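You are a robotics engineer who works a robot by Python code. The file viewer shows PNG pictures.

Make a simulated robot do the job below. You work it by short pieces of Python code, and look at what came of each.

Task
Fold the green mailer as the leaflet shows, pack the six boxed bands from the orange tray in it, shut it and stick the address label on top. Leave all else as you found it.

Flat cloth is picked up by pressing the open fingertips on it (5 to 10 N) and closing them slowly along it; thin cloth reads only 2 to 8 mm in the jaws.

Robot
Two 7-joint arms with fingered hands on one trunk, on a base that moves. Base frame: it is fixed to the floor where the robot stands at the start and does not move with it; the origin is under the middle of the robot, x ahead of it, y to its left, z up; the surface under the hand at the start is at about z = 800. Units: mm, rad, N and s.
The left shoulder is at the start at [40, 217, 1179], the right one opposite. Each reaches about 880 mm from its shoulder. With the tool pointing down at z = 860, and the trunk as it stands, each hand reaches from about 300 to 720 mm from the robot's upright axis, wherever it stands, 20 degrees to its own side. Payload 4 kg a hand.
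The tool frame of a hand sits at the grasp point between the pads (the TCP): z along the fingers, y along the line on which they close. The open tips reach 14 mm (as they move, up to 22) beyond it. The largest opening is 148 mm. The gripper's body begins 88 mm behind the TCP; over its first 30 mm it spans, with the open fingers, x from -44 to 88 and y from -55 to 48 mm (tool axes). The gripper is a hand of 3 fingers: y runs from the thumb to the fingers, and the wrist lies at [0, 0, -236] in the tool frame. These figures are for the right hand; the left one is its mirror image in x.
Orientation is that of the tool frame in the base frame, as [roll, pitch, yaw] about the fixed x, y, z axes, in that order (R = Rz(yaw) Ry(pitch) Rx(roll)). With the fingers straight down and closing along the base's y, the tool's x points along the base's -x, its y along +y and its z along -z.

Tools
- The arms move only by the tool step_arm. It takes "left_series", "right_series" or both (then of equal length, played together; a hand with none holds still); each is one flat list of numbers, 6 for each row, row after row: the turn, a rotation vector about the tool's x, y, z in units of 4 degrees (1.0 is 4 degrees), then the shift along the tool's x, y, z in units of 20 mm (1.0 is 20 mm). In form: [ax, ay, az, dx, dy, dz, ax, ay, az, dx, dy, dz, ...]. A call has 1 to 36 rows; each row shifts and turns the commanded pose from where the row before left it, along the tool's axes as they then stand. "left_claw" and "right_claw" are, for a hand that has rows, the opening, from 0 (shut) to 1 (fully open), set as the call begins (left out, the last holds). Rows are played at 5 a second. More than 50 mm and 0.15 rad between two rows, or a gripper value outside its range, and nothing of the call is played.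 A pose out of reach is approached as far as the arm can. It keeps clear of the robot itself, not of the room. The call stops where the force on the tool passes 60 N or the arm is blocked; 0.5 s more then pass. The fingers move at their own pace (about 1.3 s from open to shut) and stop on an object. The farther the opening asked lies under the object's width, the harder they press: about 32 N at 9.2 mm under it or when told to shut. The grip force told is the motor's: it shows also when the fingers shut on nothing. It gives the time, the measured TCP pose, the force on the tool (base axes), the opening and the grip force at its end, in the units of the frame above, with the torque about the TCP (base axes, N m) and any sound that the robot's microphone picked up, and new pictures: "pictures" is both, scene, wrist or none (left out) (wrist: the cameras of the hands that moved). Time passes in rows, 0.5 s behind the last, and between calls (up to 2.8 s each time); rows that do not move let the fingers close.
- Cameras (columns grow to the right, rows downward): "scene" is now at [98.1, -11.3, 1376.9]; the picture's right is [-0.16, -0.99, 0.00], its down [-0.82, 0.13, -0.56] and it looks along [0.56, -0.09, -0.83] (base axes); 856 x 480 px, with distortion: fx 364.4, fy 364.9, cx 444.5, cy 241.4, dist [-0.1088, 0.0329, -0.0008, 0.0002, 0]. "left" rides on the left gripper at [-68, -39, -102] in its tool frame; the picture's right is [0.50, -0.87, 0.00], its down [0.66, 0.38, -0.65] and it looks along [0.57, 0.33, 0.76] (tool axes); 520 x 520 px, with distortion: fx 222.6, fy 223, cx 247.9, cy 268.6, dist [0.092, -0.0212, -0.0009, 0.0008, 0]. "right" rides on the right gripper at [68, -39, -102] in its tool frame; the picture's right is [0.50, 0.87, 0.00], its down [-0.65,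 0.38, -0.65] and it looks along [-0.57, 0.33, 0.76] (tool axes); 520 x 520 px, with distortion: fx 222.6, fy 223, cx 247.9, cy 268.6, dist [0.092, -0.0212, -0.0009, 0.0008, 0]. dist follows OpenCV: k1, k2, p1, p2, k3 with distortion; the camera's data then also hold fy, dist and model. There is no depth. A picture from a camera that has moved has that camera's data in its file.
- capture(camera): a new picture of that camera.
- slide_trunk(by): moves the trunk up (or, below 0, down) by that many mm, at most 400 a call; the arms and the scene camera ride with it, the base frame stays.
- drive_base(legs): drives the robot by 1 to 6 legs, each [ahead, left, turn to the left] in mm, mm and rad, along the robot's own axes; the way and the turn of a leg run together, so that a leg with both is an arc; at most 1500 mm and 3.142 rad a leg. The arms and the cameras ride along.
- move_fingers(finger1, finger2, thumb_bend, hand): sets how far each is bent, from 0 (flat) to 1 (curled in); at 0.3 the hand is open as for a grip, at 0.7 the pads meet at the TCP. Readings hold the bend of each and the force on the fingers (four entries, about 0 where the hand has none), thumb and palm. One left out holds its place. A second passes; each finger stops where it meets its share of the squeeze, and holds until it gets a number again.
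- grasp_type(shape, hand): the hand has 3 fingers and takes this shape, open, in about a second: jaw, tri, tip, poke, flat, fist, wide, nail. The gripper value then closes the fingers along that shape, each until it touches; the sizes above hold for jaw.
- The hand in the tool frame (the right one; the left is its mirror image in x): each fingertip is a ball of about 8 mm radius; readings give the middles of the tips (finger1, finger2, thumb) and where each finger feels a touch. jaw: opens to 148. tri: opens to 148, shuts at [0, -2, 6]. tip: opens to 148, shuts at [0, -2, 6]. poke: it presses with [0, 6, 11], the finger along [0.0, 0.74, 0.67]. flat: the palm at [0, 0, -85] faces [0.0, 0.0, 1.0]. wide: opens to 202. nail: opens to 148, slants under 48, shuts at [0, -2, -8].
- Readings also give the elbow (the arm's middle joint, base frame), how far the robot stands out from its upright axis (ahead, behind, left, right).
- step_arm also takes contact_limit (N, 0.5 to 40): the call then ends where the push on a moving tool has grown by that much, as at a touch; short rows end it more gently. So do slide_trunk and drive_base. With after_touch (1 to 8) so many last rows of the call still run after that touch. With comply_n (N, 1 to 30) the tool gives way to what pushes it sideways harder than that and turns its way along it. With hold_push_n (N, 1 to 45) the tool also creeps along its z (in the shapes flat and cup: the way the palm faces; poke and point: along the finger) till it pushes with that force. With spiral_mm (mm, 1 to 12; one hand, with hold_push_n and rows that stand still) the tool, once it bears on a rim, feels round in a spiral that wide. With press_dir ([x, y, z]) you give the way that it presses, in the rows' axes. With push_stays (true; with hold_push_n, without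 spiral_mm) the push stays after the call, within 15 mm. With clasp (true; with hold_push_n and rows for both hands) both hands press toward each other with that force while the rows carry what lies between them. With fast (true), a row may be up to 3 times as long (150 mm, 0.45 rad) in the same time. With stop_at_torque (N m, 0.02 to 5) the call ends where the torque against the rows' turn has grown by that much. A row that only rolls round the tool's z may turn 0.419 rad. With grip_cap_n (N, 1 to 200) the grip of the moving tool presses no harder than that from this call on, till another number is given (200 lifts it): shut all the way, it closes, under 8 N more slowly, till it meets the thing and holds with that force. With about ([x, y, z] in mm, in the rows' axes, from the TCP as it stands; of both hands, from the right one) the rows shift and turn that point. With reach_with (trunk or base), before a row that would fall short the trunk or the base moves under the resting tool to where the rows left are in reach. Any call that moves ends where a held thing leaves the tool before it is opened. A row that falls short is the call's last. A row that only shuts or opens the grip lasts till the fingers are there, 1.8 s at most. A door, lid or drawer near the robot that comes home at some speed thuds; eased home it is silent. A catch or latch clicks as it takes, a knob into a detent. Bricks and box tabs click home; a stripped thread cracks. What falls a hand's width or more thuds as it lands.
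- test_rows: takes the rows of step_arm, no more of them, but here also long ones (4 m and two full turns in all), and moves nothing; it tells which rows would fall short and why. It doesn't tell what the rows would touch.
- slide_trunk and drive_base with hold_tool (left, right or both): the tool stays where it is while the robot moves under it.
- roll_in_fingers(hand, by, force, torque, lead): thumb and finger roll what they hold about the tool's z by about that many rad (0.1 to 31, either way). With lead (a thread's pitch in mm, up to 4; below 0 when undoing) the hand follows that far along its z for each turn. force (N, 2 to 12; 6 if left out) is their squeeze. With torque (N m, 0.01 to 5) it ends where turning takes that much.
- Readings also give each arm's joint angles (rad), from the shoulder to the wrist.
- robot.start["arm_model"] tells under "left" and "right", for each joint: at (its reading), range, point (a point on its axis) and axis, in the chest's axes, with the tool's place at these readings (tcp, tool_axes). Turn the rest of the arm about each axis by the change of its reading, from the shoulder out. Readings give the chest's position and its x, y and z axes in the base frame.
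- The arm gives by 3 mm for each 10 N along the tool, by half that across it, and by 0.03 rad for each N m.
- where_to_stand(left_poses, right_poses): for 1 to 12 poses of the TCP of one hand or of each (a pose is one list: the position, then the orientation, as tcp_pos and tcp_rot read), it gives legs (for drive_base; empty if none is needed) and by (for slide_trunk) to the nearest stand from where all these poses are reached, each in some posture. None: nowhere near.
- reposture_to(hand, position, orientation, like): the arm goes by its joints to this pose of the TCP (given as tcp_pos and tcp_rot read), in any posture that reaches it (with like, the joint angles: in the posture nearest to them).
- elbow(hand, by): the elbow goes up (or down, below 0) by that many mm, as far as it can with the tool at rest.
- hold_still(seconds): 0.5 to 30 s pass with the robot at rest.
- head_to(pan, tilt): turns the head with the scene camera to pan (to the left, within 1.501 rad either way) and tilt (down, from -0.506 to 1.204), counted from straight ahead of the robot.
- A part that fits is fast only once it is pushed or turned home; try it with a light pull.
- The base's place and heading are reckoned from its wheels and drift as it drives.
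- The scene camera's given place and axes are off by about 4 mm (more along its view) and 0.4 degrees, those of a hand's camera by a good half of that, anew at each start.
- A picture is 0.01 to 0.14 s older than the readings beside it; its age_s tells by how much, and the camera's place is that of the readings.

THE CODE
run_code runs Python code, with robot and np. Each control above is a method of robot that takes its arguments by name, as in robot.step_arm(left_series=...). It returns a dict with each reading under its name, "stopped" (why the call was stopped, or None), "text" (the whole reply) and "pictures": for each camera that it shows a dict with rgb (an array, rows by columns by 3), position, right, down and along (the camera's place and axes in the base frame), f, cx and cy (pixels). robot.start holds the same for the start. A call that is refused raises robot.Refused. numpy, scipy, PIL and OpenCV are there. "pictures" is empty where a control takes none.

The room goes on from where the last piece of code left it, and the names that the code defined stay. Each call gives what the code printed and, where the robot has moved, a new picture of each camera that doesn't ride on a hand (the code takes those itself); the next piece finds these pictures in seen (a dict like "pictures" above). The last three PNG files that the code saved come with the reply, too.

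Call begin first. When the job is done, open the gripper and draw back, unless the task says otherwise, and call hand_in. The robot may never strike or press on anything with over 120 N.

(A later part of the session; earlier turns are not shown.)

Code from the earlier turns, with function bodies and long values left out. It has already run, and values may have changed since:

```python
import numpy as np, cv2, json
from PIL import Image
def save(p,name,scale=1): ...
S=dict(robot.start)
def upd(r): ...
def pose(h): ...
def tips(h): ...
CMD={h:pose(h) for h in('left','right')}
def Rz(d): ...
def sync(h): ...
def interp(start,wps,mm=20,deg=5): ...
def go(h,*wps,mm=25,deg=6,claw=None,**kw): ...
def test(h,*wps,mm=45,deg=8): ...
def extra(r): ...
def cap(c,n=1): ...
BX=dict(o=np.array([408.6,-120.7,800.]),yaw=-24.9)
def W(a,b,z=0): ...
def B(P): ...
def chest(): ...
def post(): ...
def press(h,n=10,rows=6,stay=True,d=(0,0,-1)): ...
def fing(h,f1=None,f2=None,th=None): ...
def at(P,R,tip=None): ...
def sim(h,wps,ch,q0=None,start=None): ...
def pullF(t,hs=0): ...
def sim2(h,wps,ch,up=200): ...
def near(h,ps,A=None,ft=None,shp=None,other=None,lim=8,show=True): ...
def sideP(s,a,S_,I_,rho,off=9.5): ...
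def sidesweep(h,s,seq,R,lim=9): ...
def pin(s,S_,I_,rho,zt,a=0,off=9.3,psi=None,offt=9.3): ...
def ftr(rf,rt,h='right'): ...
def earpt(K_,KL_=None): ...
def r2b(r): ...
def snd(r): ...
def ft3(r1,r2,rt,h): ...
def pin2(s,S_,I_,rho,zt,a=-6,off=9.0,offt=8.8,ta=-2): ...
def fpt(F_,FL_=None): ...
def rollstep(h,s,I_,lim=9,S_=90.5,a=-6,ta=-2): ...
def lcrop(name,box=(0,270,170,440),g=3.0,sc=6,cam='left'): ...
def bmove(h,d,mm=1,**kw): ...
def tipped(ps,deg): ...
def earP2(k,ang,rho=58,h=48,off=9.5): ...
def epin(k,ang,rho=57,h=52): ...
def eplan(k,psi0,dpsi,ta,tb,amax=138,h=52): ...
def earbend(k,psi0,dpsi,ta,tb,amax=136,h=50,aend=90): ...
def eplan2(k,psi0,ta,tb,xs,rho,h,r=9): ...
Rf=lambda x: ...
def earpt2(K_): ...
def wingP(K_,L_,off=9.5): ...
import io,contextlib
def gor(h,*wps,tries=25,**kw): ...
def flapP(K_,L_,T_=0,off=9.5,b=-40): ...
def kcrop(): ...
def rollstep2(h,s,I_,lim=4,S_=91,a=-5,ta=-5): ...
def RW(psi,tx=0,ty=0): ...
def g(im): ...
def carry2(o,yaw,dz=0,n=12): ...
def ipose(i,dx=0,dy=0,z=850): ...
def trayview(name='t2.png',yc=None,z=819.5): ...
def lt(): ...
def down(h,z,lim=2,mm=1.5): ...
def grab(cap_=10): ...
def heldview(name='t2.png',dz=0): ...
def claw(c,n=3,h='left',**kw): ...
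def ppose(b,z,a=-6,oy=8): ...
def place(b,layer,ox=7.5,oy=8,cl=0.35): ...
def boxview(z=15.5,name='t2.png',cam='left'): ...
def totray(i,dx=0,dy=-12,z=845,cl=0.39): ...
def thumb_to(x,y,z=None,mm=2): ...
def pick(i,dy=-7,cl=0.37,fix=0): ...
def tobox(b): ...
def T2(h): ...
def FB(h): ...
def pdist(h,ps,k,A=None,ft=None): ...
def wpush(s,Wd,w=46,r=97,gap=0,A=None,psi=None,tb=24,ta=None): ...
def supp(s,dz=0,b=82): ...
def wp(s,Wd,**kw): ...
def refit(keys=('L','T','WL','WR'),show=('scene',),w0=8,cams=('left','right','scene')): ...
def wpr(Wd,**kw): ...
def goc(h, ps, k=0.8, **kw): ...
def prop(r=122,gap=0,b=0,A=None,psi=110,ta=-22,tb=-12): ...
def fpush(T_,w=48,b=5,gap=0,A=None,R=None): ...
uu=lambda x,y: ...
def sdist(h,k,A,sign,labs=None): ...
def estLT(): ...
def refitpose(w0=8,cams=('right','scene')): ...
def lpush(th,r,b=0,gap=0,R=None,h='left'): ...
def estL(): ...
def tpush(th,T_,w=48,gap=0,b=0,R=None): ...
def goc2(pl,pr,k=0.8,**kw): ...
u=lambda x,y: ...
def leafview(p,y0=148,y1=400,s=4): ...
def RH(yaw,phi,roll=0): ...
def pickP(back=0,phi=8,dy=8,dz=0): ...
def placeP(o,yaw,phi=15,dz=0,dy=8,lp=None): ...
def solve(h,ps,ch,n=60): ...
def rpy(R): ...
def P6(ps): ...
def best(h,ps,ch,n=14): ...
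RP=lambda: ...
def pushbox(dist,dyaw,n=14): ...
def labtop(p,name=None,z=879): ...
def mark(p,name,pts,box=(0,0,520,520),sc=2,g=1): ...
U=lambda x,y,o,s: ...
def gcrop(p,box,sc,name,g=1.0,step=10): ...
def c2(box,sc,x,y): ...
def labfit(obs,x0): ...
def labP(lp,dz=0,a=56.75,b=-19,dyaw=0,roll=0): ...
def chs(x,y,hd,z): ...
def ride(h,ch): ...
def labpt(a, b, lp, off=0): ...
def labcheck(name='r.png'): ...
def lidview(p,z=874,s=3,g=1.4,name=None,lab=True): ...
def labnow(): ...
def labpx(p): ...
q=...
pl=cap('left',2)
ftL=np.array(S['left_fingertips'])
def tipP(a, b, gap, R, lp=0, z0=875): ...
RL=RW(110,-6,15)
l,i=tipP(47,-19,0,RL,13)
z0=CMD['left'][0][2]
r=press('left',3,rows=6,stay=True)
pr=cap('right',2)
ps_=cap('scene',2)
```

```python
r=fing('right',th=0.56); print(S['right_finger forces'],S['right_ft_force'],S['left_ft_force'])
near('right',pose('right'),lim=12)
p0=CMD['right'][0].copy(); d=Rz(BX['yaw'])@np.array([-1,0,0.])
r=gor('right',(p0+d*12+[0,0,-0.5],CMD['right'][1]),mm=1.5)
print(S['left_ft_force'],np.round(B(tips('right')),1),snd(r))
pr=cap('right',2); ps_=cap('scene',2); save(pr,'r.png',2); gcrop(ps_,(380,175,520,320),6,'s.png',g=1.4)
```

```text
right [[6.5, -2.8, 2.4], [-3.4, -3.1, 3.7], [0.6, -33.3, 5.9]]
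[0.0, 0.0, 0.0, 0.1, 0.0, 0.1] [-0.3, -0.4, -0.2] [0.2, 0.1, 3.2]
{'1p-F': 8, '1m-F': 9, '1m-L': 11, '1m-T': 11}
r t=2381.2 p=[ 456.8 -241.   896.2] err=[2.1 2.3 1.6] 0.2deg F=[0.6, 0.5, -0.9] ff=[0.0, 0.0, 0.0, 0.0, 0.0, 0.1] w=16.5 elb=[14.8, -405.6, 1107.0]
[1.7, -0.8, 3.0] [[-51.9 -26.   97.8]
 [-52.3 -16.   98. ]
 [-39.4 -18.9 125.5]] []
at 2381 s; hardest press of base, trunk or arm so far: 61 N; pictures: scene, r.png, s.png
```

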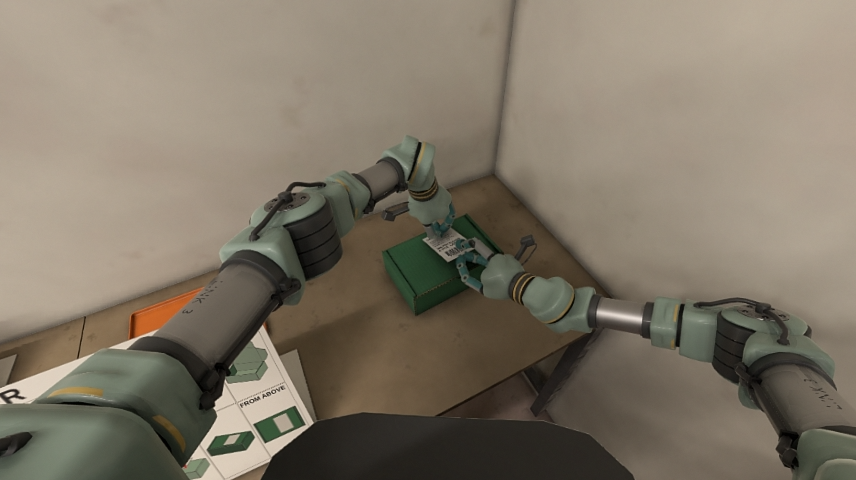

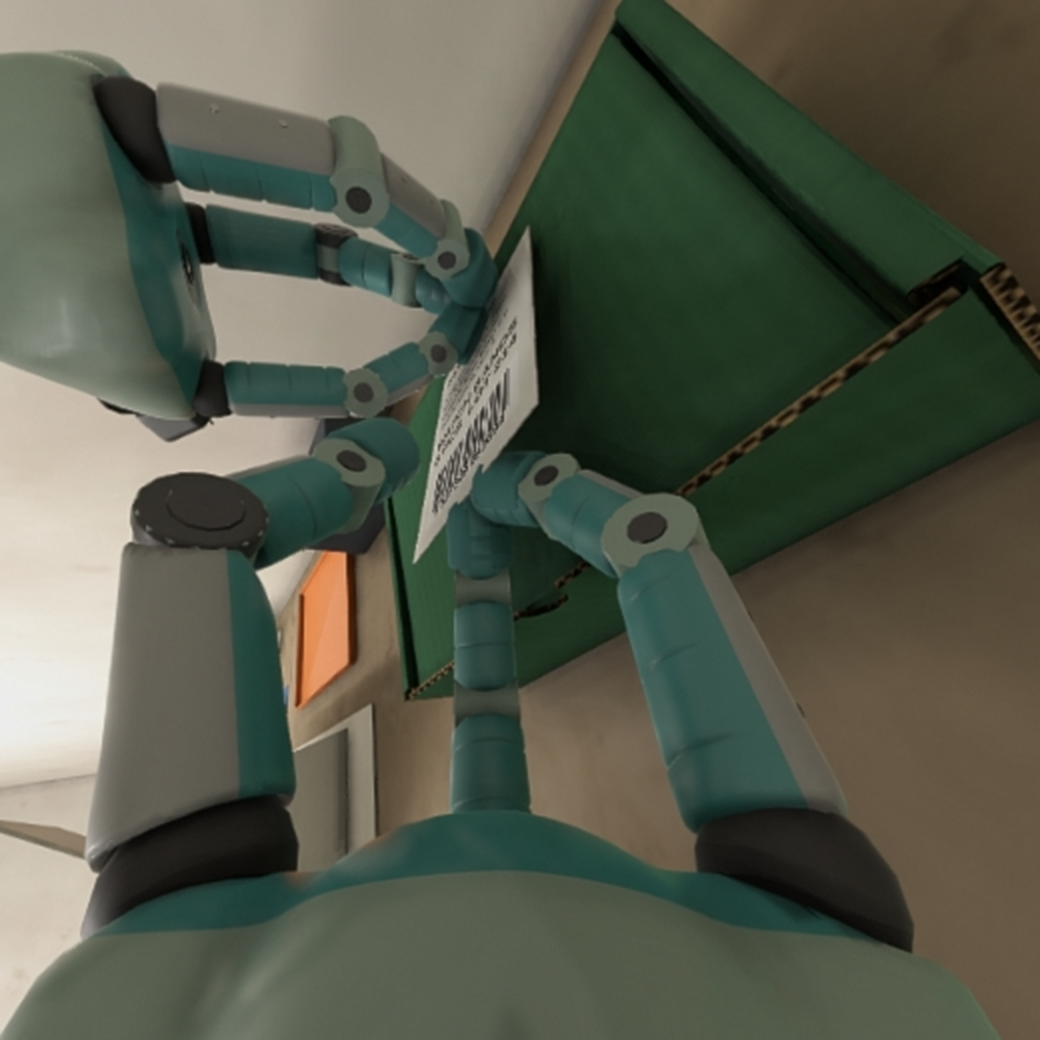

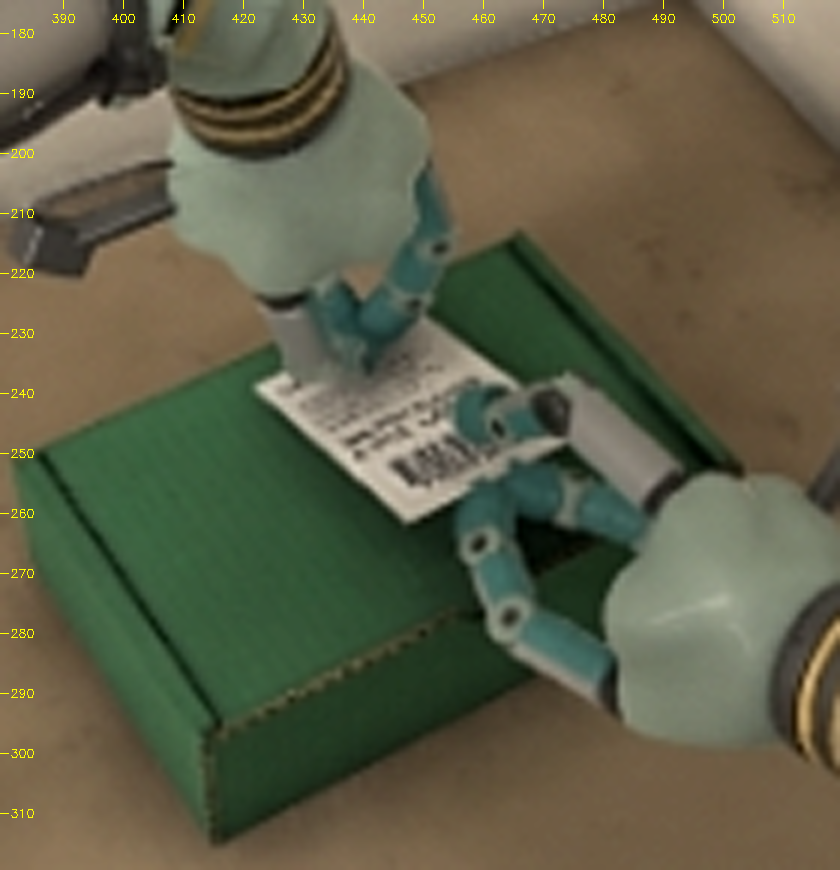

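```python
p0=CMD['right'][0].copy(); R0_=CMD['right'][1]
for w in (p0+d*3+[0,0,-4],p0+d*10+[0,0,-7],p0+d*22+[0,0,-8]): near('right',(w+[2,2,1.6],R0_),lim=12)
r=gor('right',(p0+d*3+[0,0,-4],R0_),(p0+d*10+[0,0,-7],R0_),(p0+d*22+[0,0,-8],R0_),mm=1.5)
print(S['left_ft_force'],np.round(B(tips('right')),1),np.round(B(tips('left')),1),snd(r))
pr=cap('right',2); ps_=cap('scene',2); save(pr,'r.png',2); gcrop(ps_,(380,175,520,320),6,'s.png',g=1.4); lidview(ps_,874,name='t.png')
```

```text
{'1m-F': 7, '1T-L': 8, '1d-L': 8, '1m-L': 8, '1d-T': 8, '1m-T': 8, '1d-F': 9, '2m-F': 9, '2d-L': 9, '2T-L': 9, '2d-F': 10, '2d-T': 10, '2m-L': 11, '2m-T': 11, '1T-T': 12}
{'1d-F': 5, '1m-F': 5, '1T-L': 5, '1d-L': 5, '1d-T': 5, '2d-F': 6, '2d-L': 6, '2T-L': 6, '1T-T': 6, '2d-T': 6, '2m-F': 7, '2T-T': 7, '1T-F': 9, '1m-L': 9, '1m-T': 9, '2T-F': 10, '2m-L': 12, '2m-T': 12}
{'1T-F': 3, '1d-F': 4, '2d-F': 5, '2T-F': 5, '2T-L': 6, '1T-L': 6, '2T-T': 6, '1T-T': 6, '1d-L': 8, '1d-T': 8, '2d-L': 9, '2d-T': 9, '1m-F': 11}
r t=2385.8 p=[ 434.  -241.9  888.6] err=[1.3 3.1 2. ] 0.1deg F=[-0.1, -0.4, 0.1] ff=[0.0, 0.1, 0.0, 0.1, 0.0, 0.1] w=16.3 elb=[-3.2, -406.3, 1099.3]
[0.1, 1.7, 3.4] [[-74.7 -25.1  90.2]
 [-75.7 -14.5  91.2]
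 [-62.2 -18.1 117.9]] [[ 47.5 -19.7  81. ]
 [ 50.  -29.8  85.1]
 [ 56.9 -21.6  83.8]] []
at 2386 s; hardest press of base, trunk or arm so far: 61 N; pictures: scene, r.png, s.png, t.png
```

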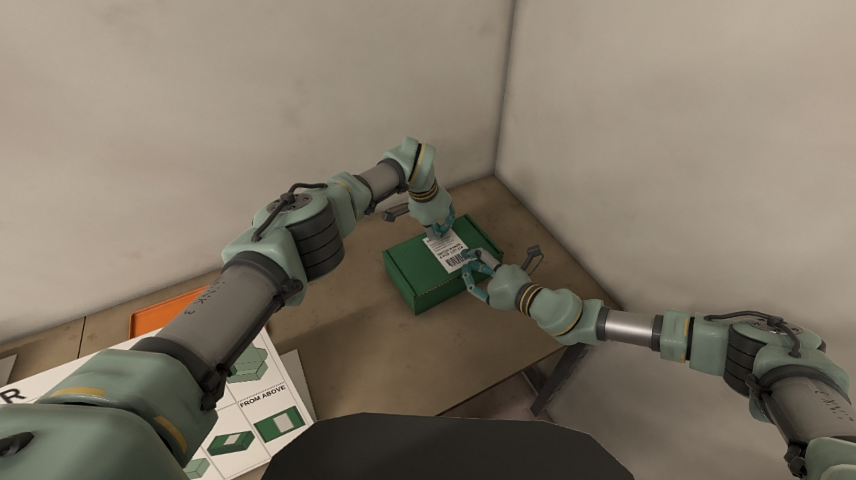

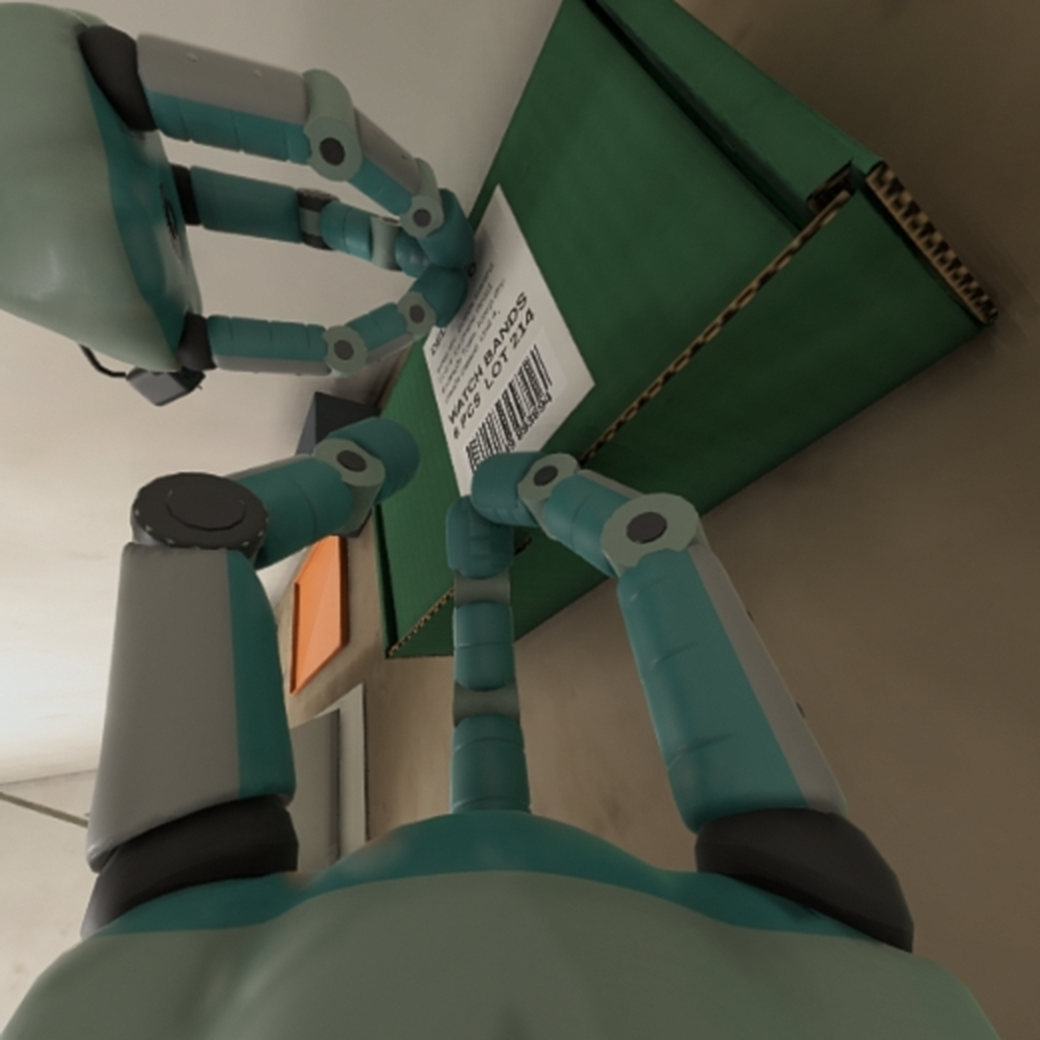

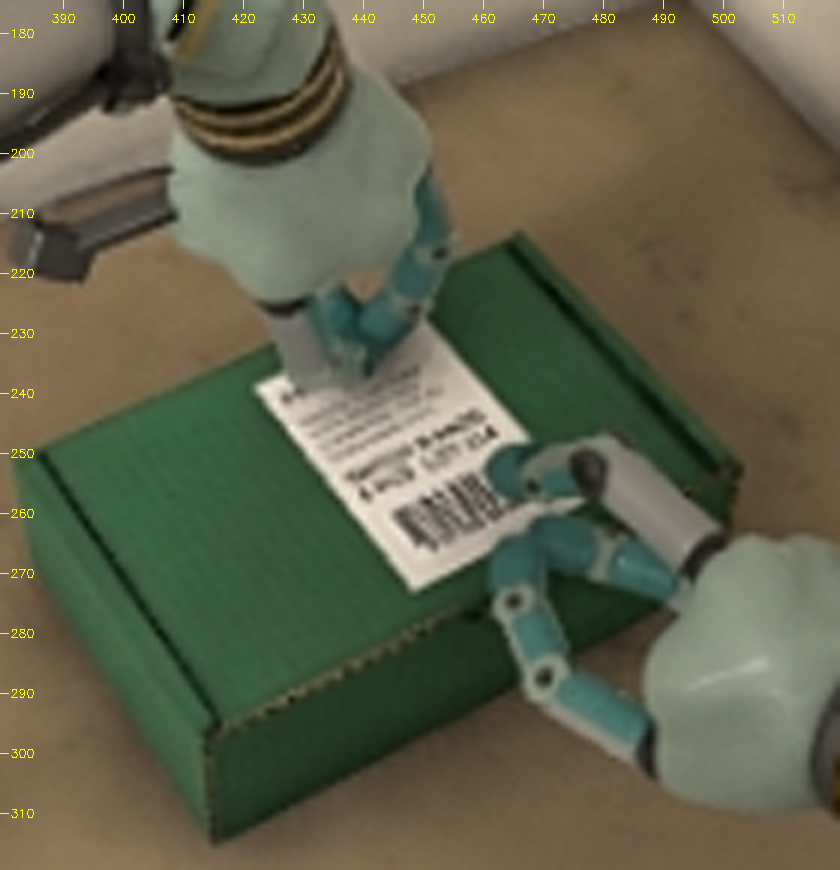

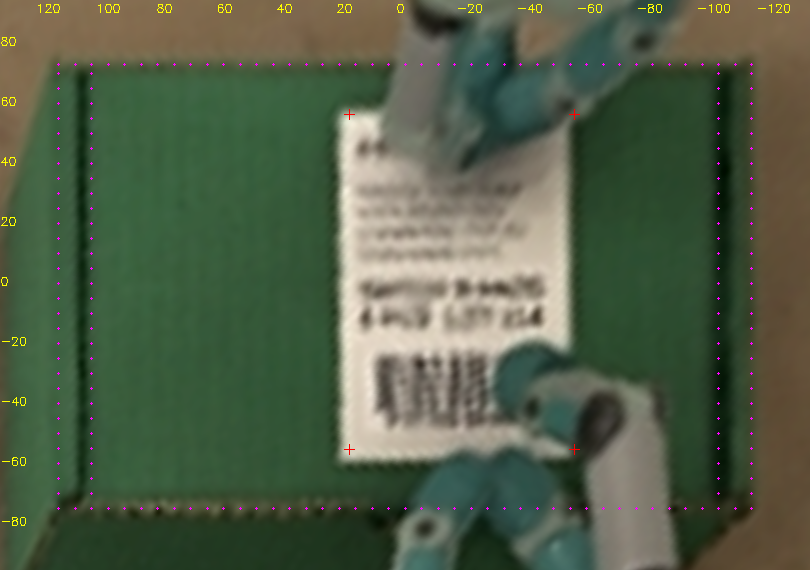

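```python
p0=CMD['right'][0].copy()
r=gor('right',(p0+d*12+[0,0,6],R0_),(p0+d*40+[0,0,25],R0_),mm=6); print(S['right_elbow'])
r=press('left',7,rows=8,stay=False); print(np.round(B(tips('left'))[0],1),snd(r))
def dab(a,b,n=7,R=None,rows=8):
    R=RL if R is None else R
    up=CMD['left'][0].copy(); up[2]=max(up[2],tipP(a,b,9,R,0,873)[0][0][2])
    gor('left',(up,CMD['left'][1]),mm=5,quiet=True)
    t=tipP(a,b,9,R,0,873)[0]; res=near('left',tipP(a,b,0,R,0,873)[0],lim=10,show=False)
    assert not [k for k in res if 'OTHER' in k],res
    gor('left',t,mm=12,deg=3,quiet=True); goc('left',tipP(a,b,3.5,R,0,873)[0],mm=3)
    with contextlib.redirect_stdout(io.StringIO()):
        r1=down('left',CMD['left'][0][2]-9,lim=2,mm=1.5); r=press('left',n,rows=rows,stay=False)
    print((a,b),'tip',np.round(B(tips('left'))[0],1),'F',S['left_ft_force'],'touch' if r1['stopped'] else 'no touch',snd(r1),snd(r),r['stopped'] or '')
RL2=RW(110,-9,15)
dab(1,-19,8,RL2)
pr=cap('right',2); ps_=cap('scene',2); save(pr,'r.png',2); lidview(ps_,874,name='t.png')
```

```text
r t=2388.0 p=[ 393.1 -245.6  913.6] err=[0.3 2.5 2. ] 0.1deg F=[0.1, 0.5, -0.5] ff=[0.0, 0.1, 0.0, 0.1, 0.1, 0.0] w=16.3 elb=[-32.0, -435.2, 1125.5]
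[-32.0, -435.2, 1125.5]
l t=2389.8 p=[ 564.8 -234.6  888.9] err=[-1.2  0.6 -3. ] 0.1deg F=[-1.3, 2.4, 8.0] ff=[0.0, 0.1, 0.0, 0.1, 0.0, 0.0] w=0.1 elb=[376.1, 45.3, 1186.3]
[ 47.5 -19.9  80.5] []
(1, -19) tip [  2.  -19.3  79.1] F [-0.5, 1.8, 9.2] touch [] []
at 2397 s; hardest press of base, trunk or arm so far: 61 N; pictures: scene, r.png, t.png
```

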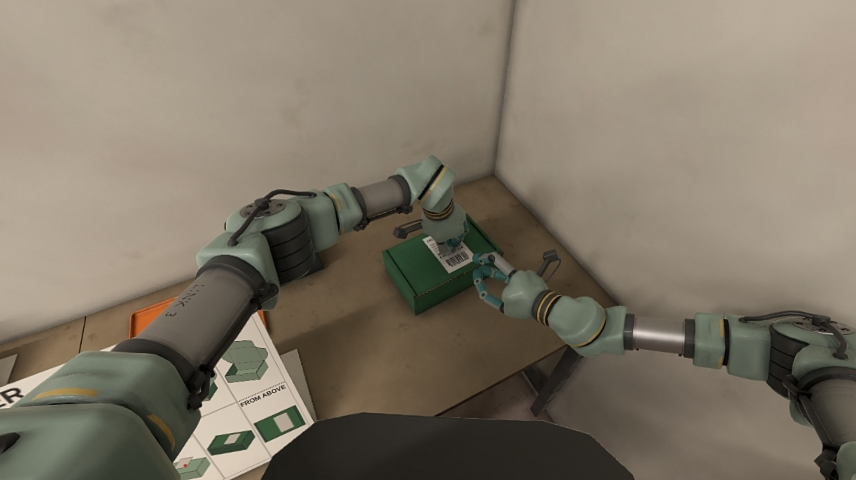

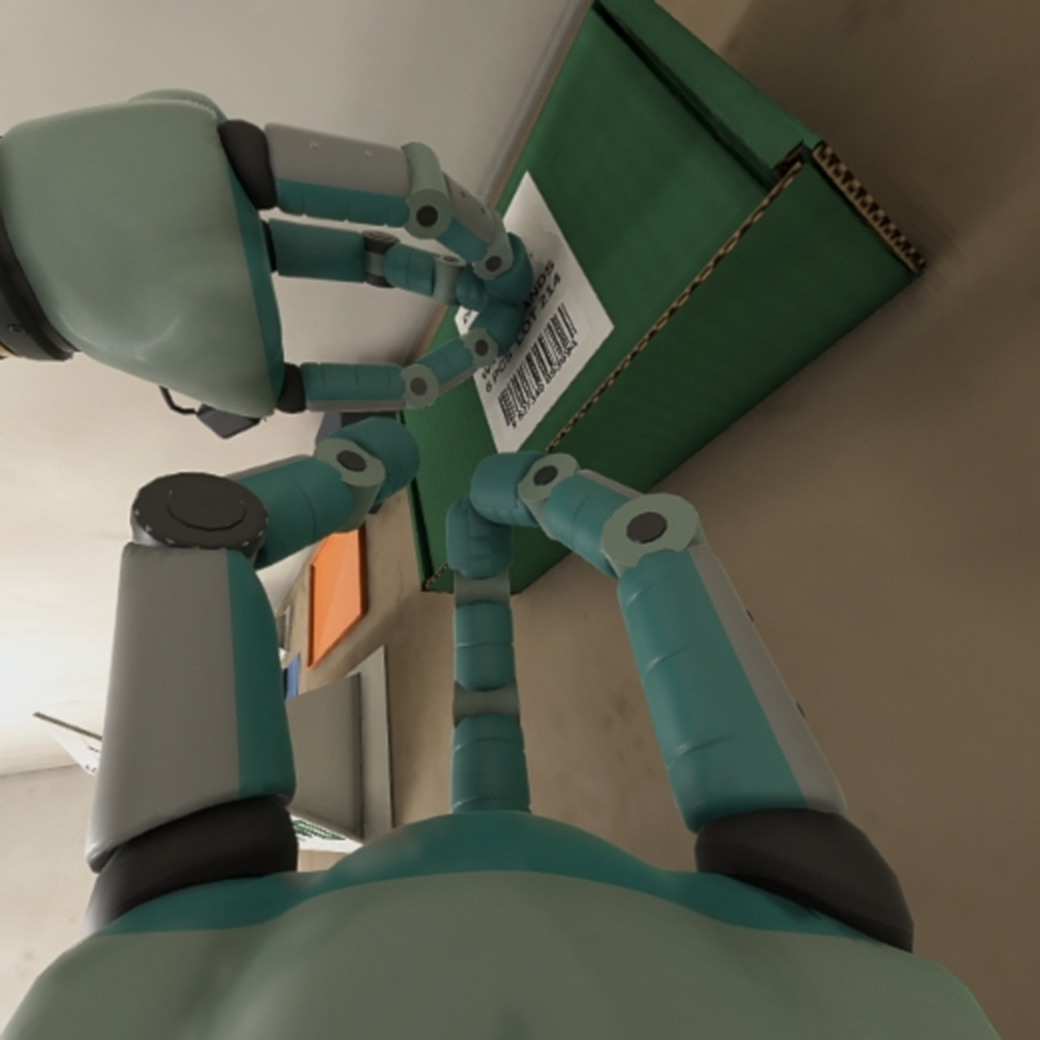

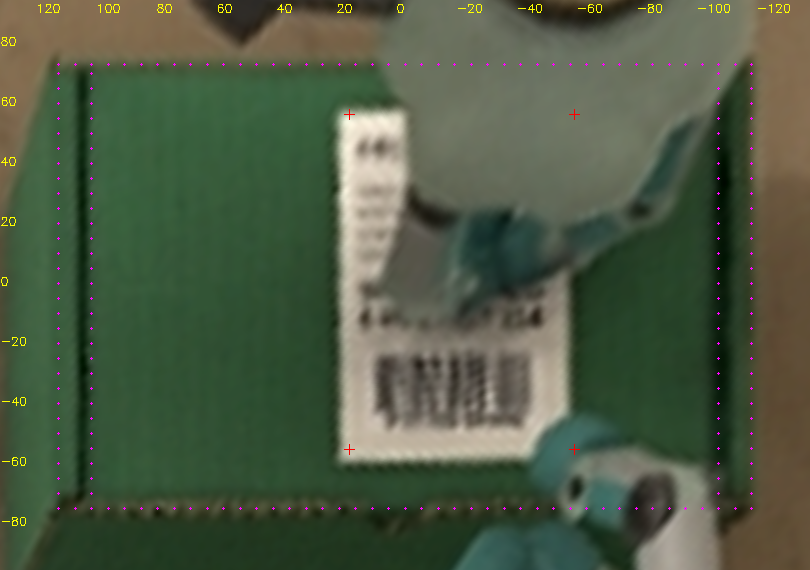

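```python
for a,b,R_ in[(1,7,RW(110,-9,13)),(22,-6,RW(110,-9,14)),(44,7,RW(110,-10,14)),(44,-44,RW(110,-12,19)),(22,-32,RW(110,-10,16)),(1,-44,RW(110,-7,16)),(-20,-32,RW(110,-4,14)),(-42,-44,RW(110,0,14)),(-42,-19,RW(110,0,13)),(-42,7,RW(110,0,12)),(-20,-6,RW(110,-4,12))]:
    dab(a,b,7,R_,rows=7)
pr=cap('right',2); ps_=cap('scene',2); save(pr,'r.png',2); lidview(ps_,874,name='t.png'); post()
```

```text
(1, 7) tip [-0.4  7.5 79.8] F [-1.7, 1.7, 6.8] touch [] [] 
(22, -6) tip [22.3 -5.8 80.5] F [-2.0, 1.7, 6.7] touch [] [] 
(44, 7) tip [45.4  8.2 80.8] F [-1.4, 1.1, 7.0] touch [] [] 
(44, -44) tip [ 45.  -42.9  80.8] F [-2.0, 2.1, 7.0] touch [] [] 
(22, -32) tip [ 22.  -32.7  80.7] F [-1.0, 2.7, 5.9] touch [] [] 
(1, -44) tip [  1.1 -44.7  79.3] F [-0.6, 1.6, 7.3] touch [] [] 
(-20, -32) tip [-21.  -31.6  80.7] F [-0.4, -0.7, 7.8] touch [] [] 
(-42, -44) tip [-42.4 -45.9  80.2] F [-0.2, 1.6, 6.4] touch [] [] 
(-42, -19) tip [-41.9 -20.9  80.4] F [0.4, 0.1, 6.6] touch [] [] 
(-42, 7) tip [-42.    4.7  79.1] F [-0.4, 0.7, 6.9] touch [] [] 
(-20, -6) tip [-20.3  -7.9  82.3] F [-1.2, 1.6, 6.7] touch [] [] 
left [495.9, -227.1, 888.7] elb [397.1, 85.8, 1186.6] [1.251, 0.129, -1.566, 0.963, -2.231, 1.349, 1.372]
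right [394.3, -246.5, 913.0] elb [-32.0, -435.2, 1125.5] [0.946, 0.709, -1.709, 1.744, -0.607, -0.454, -1.147]
[664.0, 276.0, 301.0, 503.0] [-469.0, 36.0] [-56.1, 77.9, -0.528]
at 2461 s; hardest press of base, trunk or arm so far: 61 N; pictures: scene, r.png, t.png
```

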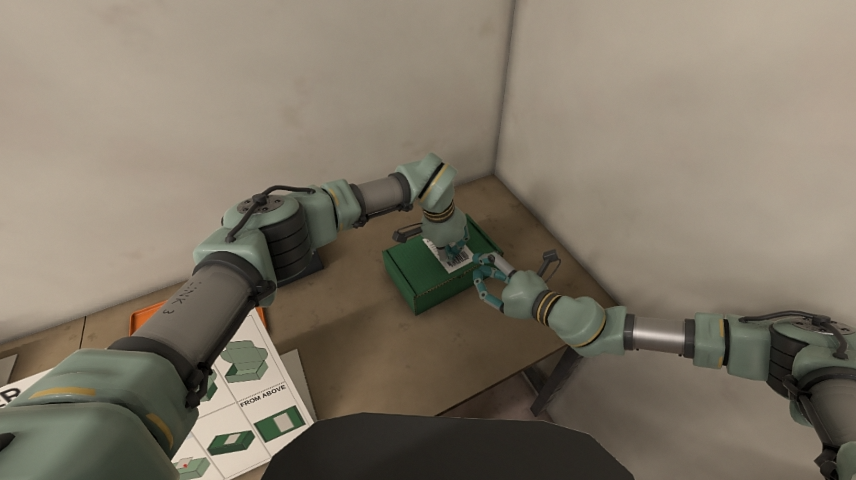

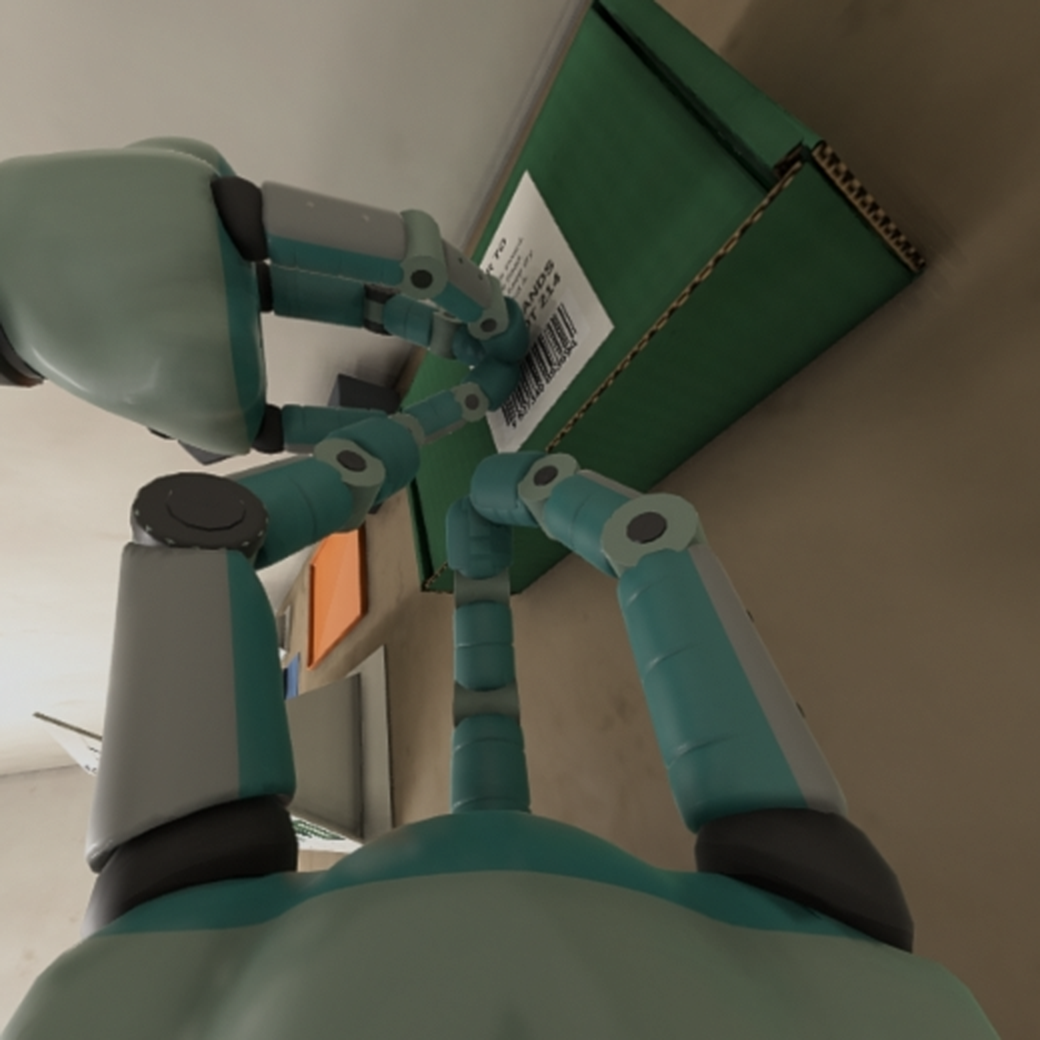

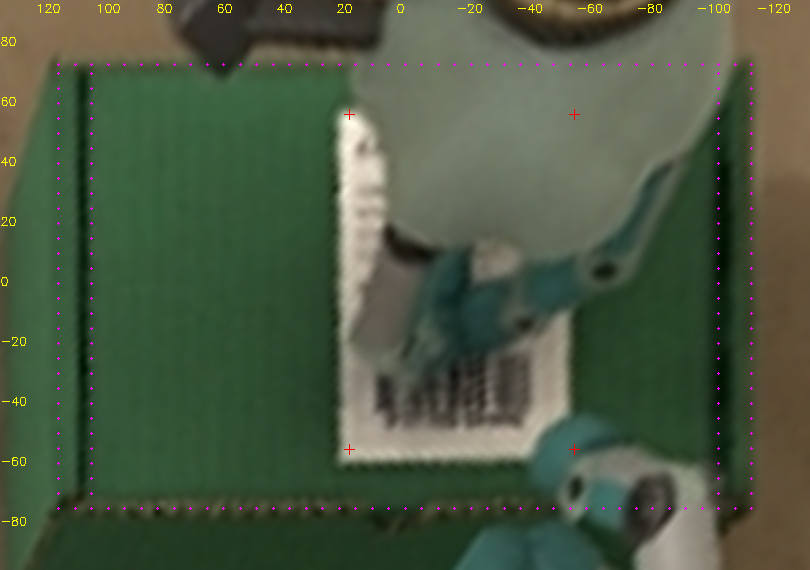

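```python
r=press('left',2,rows=8,stay=False); print(S['left_ft_force'])
pa=cap('right',3); t0=B(tips('left'))[0]
dv=CMD['left'][1].T@(Rz(BX['yaw'])@np.array([0,-1.0,0]))/20
r=upd(robot.step_arm(left_series=[float(x) for x in list(np.r_[0,0,0,dv*0.8])*10],hold_push_n=2,press_dir=[float(x) for x in CMD['left'][1].T@np.array([0,0,-1.])])); extra(r); sync('left')
print(S['left_ft_force'],np.round(B(tips('left'))[0]-t0,1),r['stopped'],snd(r))
pb=cap('right',3)
def shift(pa,pb,box):
    a=pa['rgb'][box[1]:box[3],box[0]:box[2]].astype(np.float32).mean(2); b=pb['rgb'][box[1]:box[3],box[0]:box[2]].astype(np.float32).mean(2)
    wm=np.eye(2,3,dtype=np.float32); cc,wm=cv2.findTransformECC(a,b,wm,cv2.MOTION_TRANSLATION,(3,100,1e-5),None,3); return np.round(wm[:,2],2)
for nm,bx in dict(labelNR=(292,150,314,176),labelFR=(256,78,276,104),boxcorner=(385,62,425,100),boxfoot=(445,115,475,145)).items(): print(nm,shift(pa,pb,bx))
Image.fromarray(np.hstack([cv2.resize(x['rgb'][40:260,200:480],None,fx=2.5,fy=2.5,interpolation=cv2.INTER_CUBIC) for x in(pa,pb)])).save('r.png')
```

```text
l t=2463.1 p=[ 495.8 -227.1  888.9] err=[-0.1  0.   0.2] 0.3deg F=[0.3, -0.3, 1.9] ff=[0.0, 0.0, 0.0, 0.1, 0.1, 0.0] w=0.1 elb=[398.8, 86.9, 1184.1]
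[0.3, -0.3, 1.9]
[-0.4, 0.4, 1.6] [ 0.1 -7.4 -1.9] None []
labelNR [ 0.1  -0.07]
labelFR [ 0.04 -0.02]
boxcorner [ 0.03 -0.1 ]
boxfoot [ 0.02 -0.1 ]
at 2465 s; hardest press of base, trunk or arm so far: 61 N; pictures: scene, r.png
```

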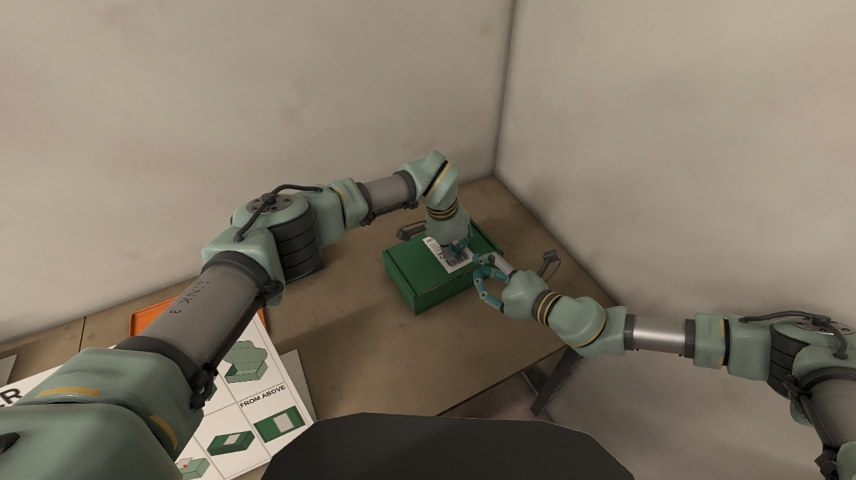

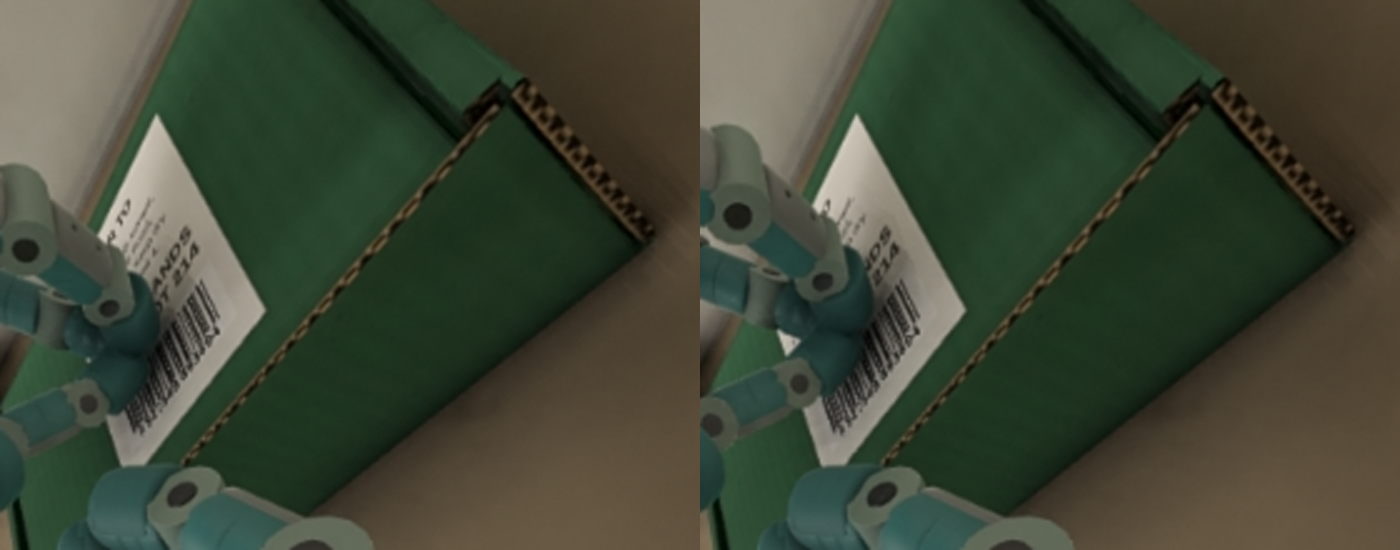

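```python
p0=CMD['left'][0].copy()
gor('left',(p0+[0,0,15],CMD['left'][1]),mm=5,quiet=True)
v=at(W(10,20,215),RW(115,-4,4),[0,0,6])
gor('left',(p0+[10,5,70],CMD['left'][1]),v,mm=15,deg=4)
near('left',pose('left'),ft=[[-71,41,6],[71,41,6],[0,-82,6]],lim=40)
claw(0.9,8,'left'); r=upd(robot.hold_still(seconds=3))
pl=cap('left',2); pr=cap('right',2); ps_=cap('scene',2)
save(pl,'l.png',2); lidview(pl,873,name='t.png',g=1.1); save(pr,'r.png',2); post()
```

```text
l t=2468.8 p=[ 520.2 -195.7 1021.1] err=[ 0.9 -0.2  0.1] 0.2deg F=[0.0, 0.2, -0.2] ff=[0.0, 0.0, 0.0, 0.0, 0.0, 0.0] w=0.1 elb=[421.2, 91.3, 1279.1]
{}
left [520.2, -195.8, 1021.1] elb [421.2, 91.3, 1279.1] [1.525, 0.175, -1.63, 1.045, -2.152, 1.688, 1.333]
right [394.5, -246.9, 912.8] elb [-32.0, -435.2, 1125.5] [0.946, 0.71, -1.709, 1.747, -0.606, -0.456, -1.148]
[690.0, 276.0, 320.0, 503.0] [-469.0, 36.0] [-56.1, 77.9, -0.528]
at 2475 s; hardest press of base, trunk or arm so far: 61 N; pictures: scene, l.png, t.png, r.png
```

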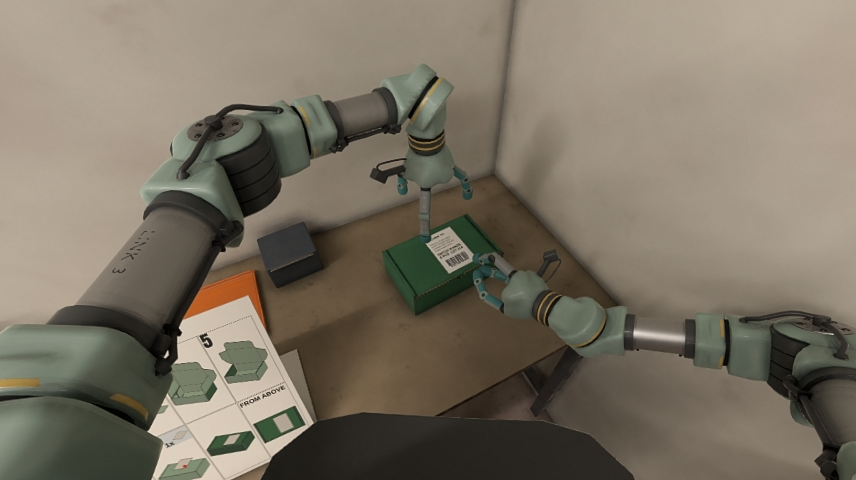

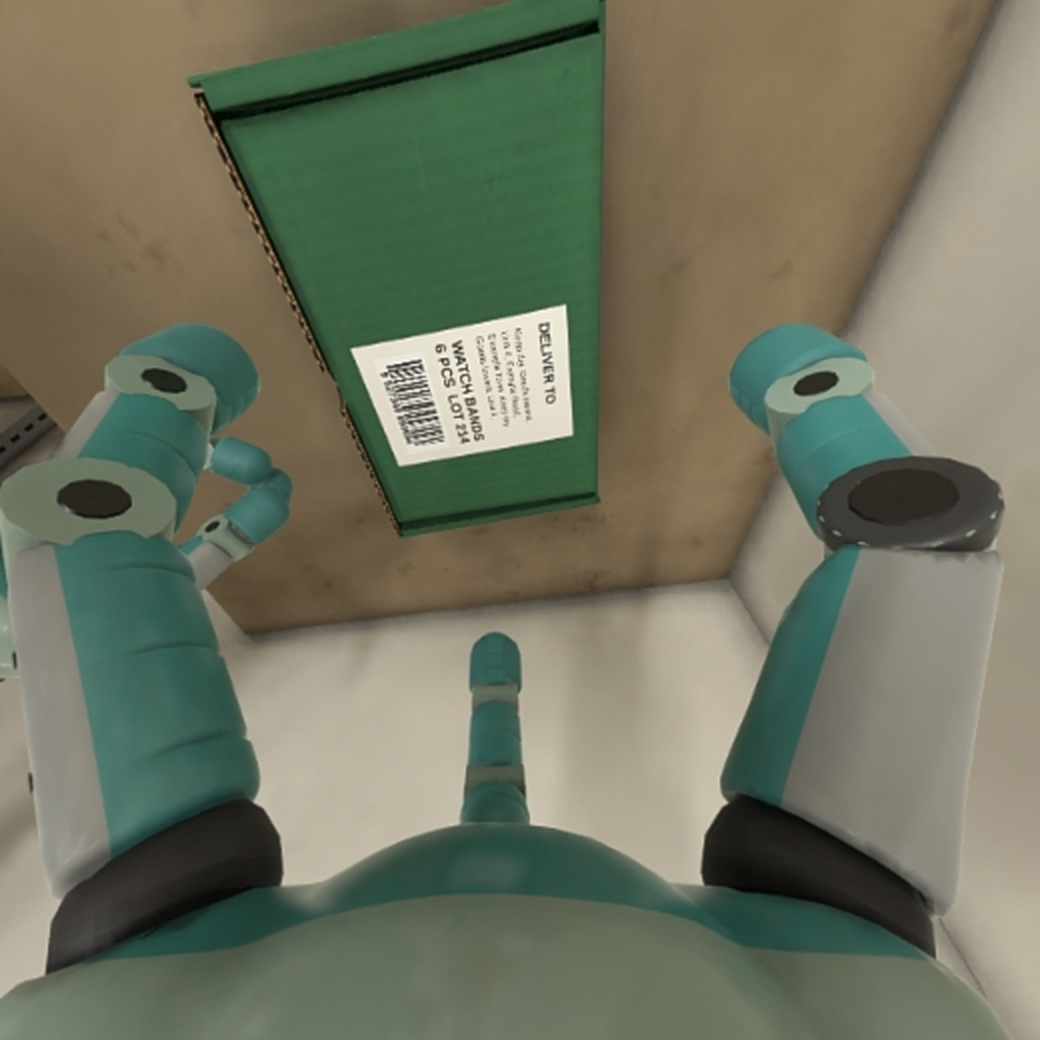

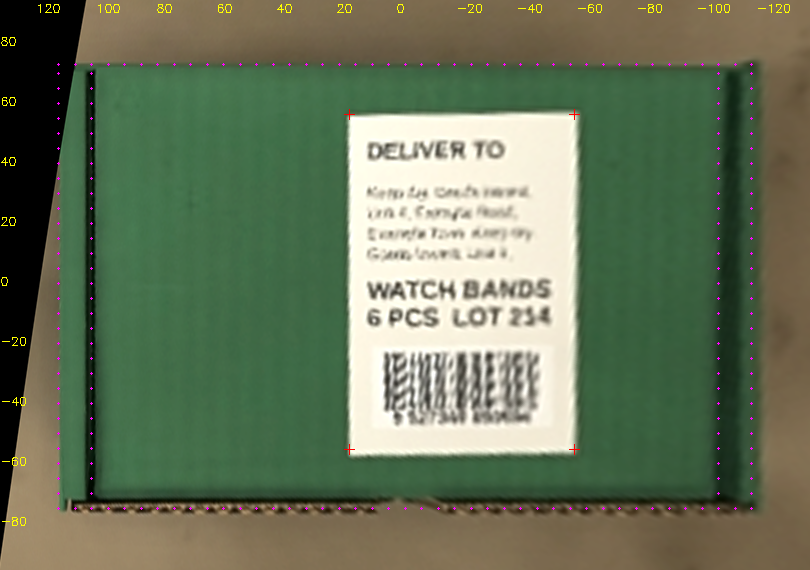

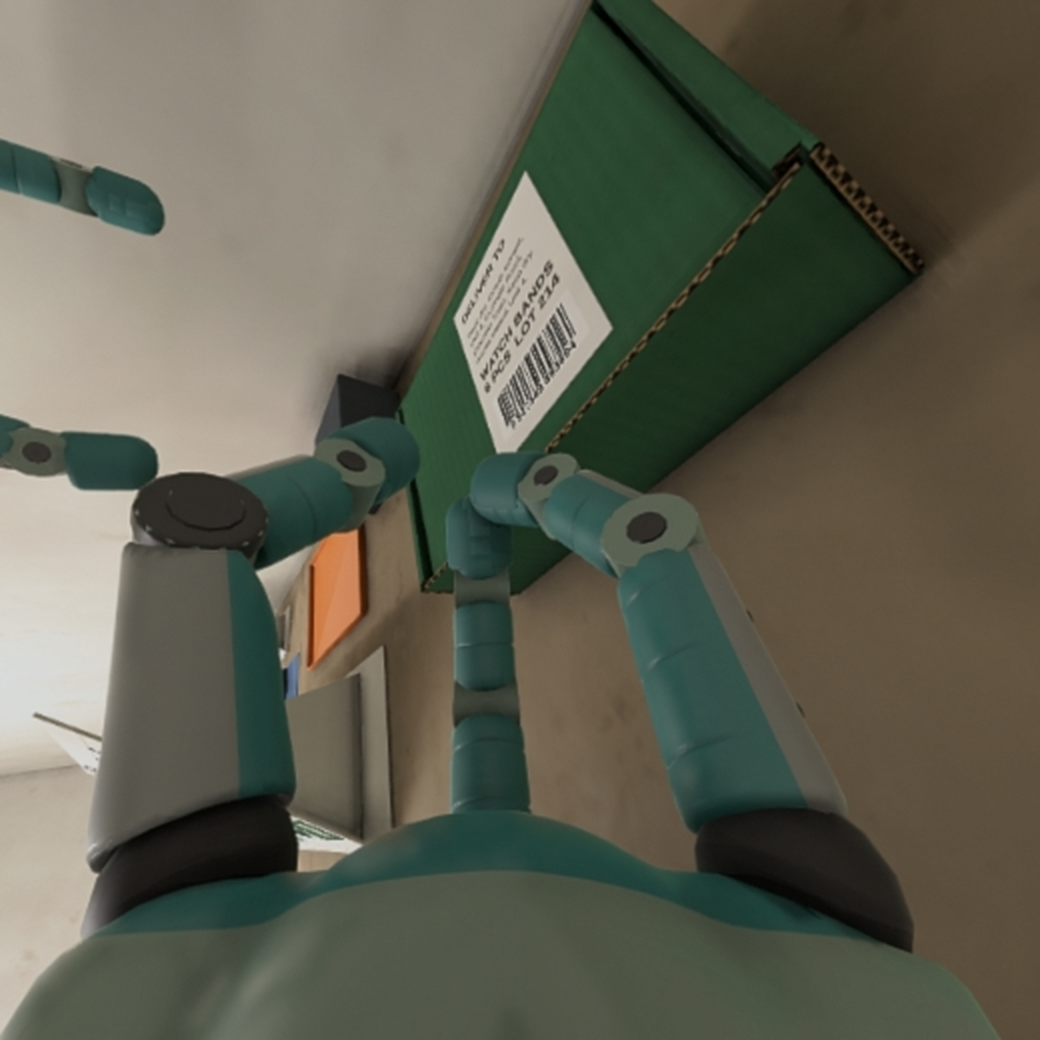

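```python
gor('left',(np.array([570,40,1200.]),RW(105,-4,6)),mm=25,deg=5)
p0,R0_=CMD['right']
w1=(p0+[-5,40,15],Rz(-8)@R0_); w2=(np.array([375,-120,1020.]),RH(-5,22))
print(sim('right',[w1,w2],chest())); test('right',w1,w2)
for w in interp(CMD['right'],[w1,w2],45,8):
    gor('right',w,mm=15,deg=3,quiet=True); print(S['right_elbow'],S['right_ft_force'])
    assert S['right_elbow'][1]>-450
near('right',pose('right'),ft=[[71,41,6],[-71,41,6],[0,-82,6]],lim=60)
claw(1.0,8,'right',grip_cap_n=200); claw(1.0,4,'left',grip_cap_n=200)
r=upd(robot.hold_still(seconds=8)); post(); print(snd(r),S['text'][-120:])
```

```text
l t=2478.5 p=[ 570.8   40.  1200.4] err=[0.8 0.  0.4] 0.3deg F=[1.5, -0.7, 0.2] ff=[0.0, 0.0, 0.0, 0.1, 0.0, 0.0] w=132.9 elb=[438.4, 317.8, 1388.4]
({'rwall': (48, 0), 'ik': (48, 0)}, array([ 0.89632894,  0.37961563, -1.58440805,  2.23231258,  0.28690113,
       -1.73184665, -1.27407993]))
TEST 4 every row is in reach
right fingertips at the last pose, as now bent (base frame): [[380.0, -123.0, 1023.0], [382.0, -114.0, 1023.0], [395.0, -119.0, 1050.0]]
[-8.9, -420.3, 1112.2] [-0.4, 1.1, 0.2]
[5.2, -408.7, 1107.2] [-1.1, -0.7, -0.1]
[26.8, -390.5, 1092.2] [-0.8, 0.9, -0.1]
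[52.4, -353.1, 1073.3] [-0.3, -0.8, 0.7]
{}
left [571.0, 41.5, 1199.8] elb [438.4, 317.8, 1388.4] [1.911, 0.789, -1.676, 1.52, -2.014, 1.944, 0.887]
right [377.5, -117.2, 1020.9] elb [52.4, -353.1, 1073.3] [0.869, 0.368, -1.557, 2.244, 0.284, -1.749, -1.307]
[631.0, 276.0, 527.0, 380.0] [-469.0, 36.0] [-56.1, 77.9, -0.528]
[]  [0.0043, -0.0013, 1.0]]
head pan, tilt: [0.051, 0.848]
hardest press of base, trunk or arm so far: 61 N
stops so far: 4
at 2496 s; hardest press of base, trunk or arm so far: 61 N; pictures: scene
```

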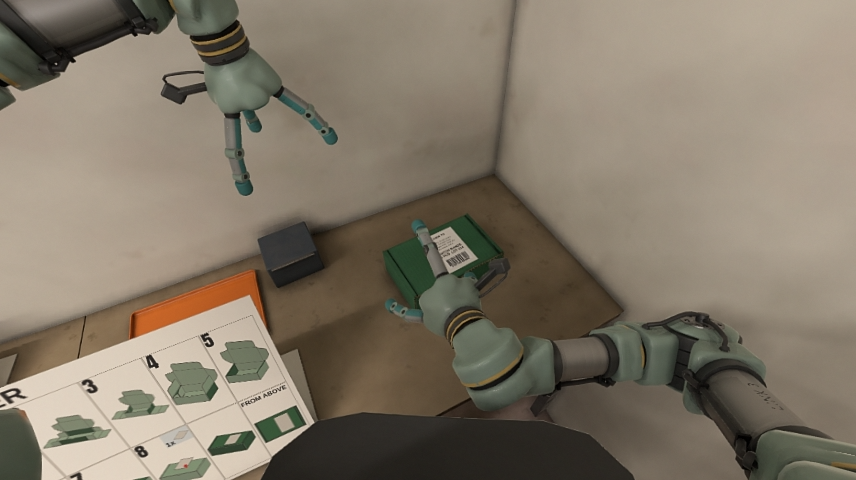

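```python
pl=cap('left',2); pr=cap('right',2)
Image.fromarray(np.hstack([cv2.resize(x['rgb'],None,fx=1.5,fy=1.5,interpolation=cv2.INTER_CUBIC) for x in(pl,pr)])).save('l.png')
r=upd(robot.head_to(pan=0.65,tilt=0.85)); ps_=cap('scene',3); save(ps_,'s.png',1.8)
save(robot.start['pictures']['scene'],'t.png',1.3)
```

```text
at 2498 s; hardest press of base, trunk or arm so far: 61 N; pictures: scene, l.png, s.png, t.png
```

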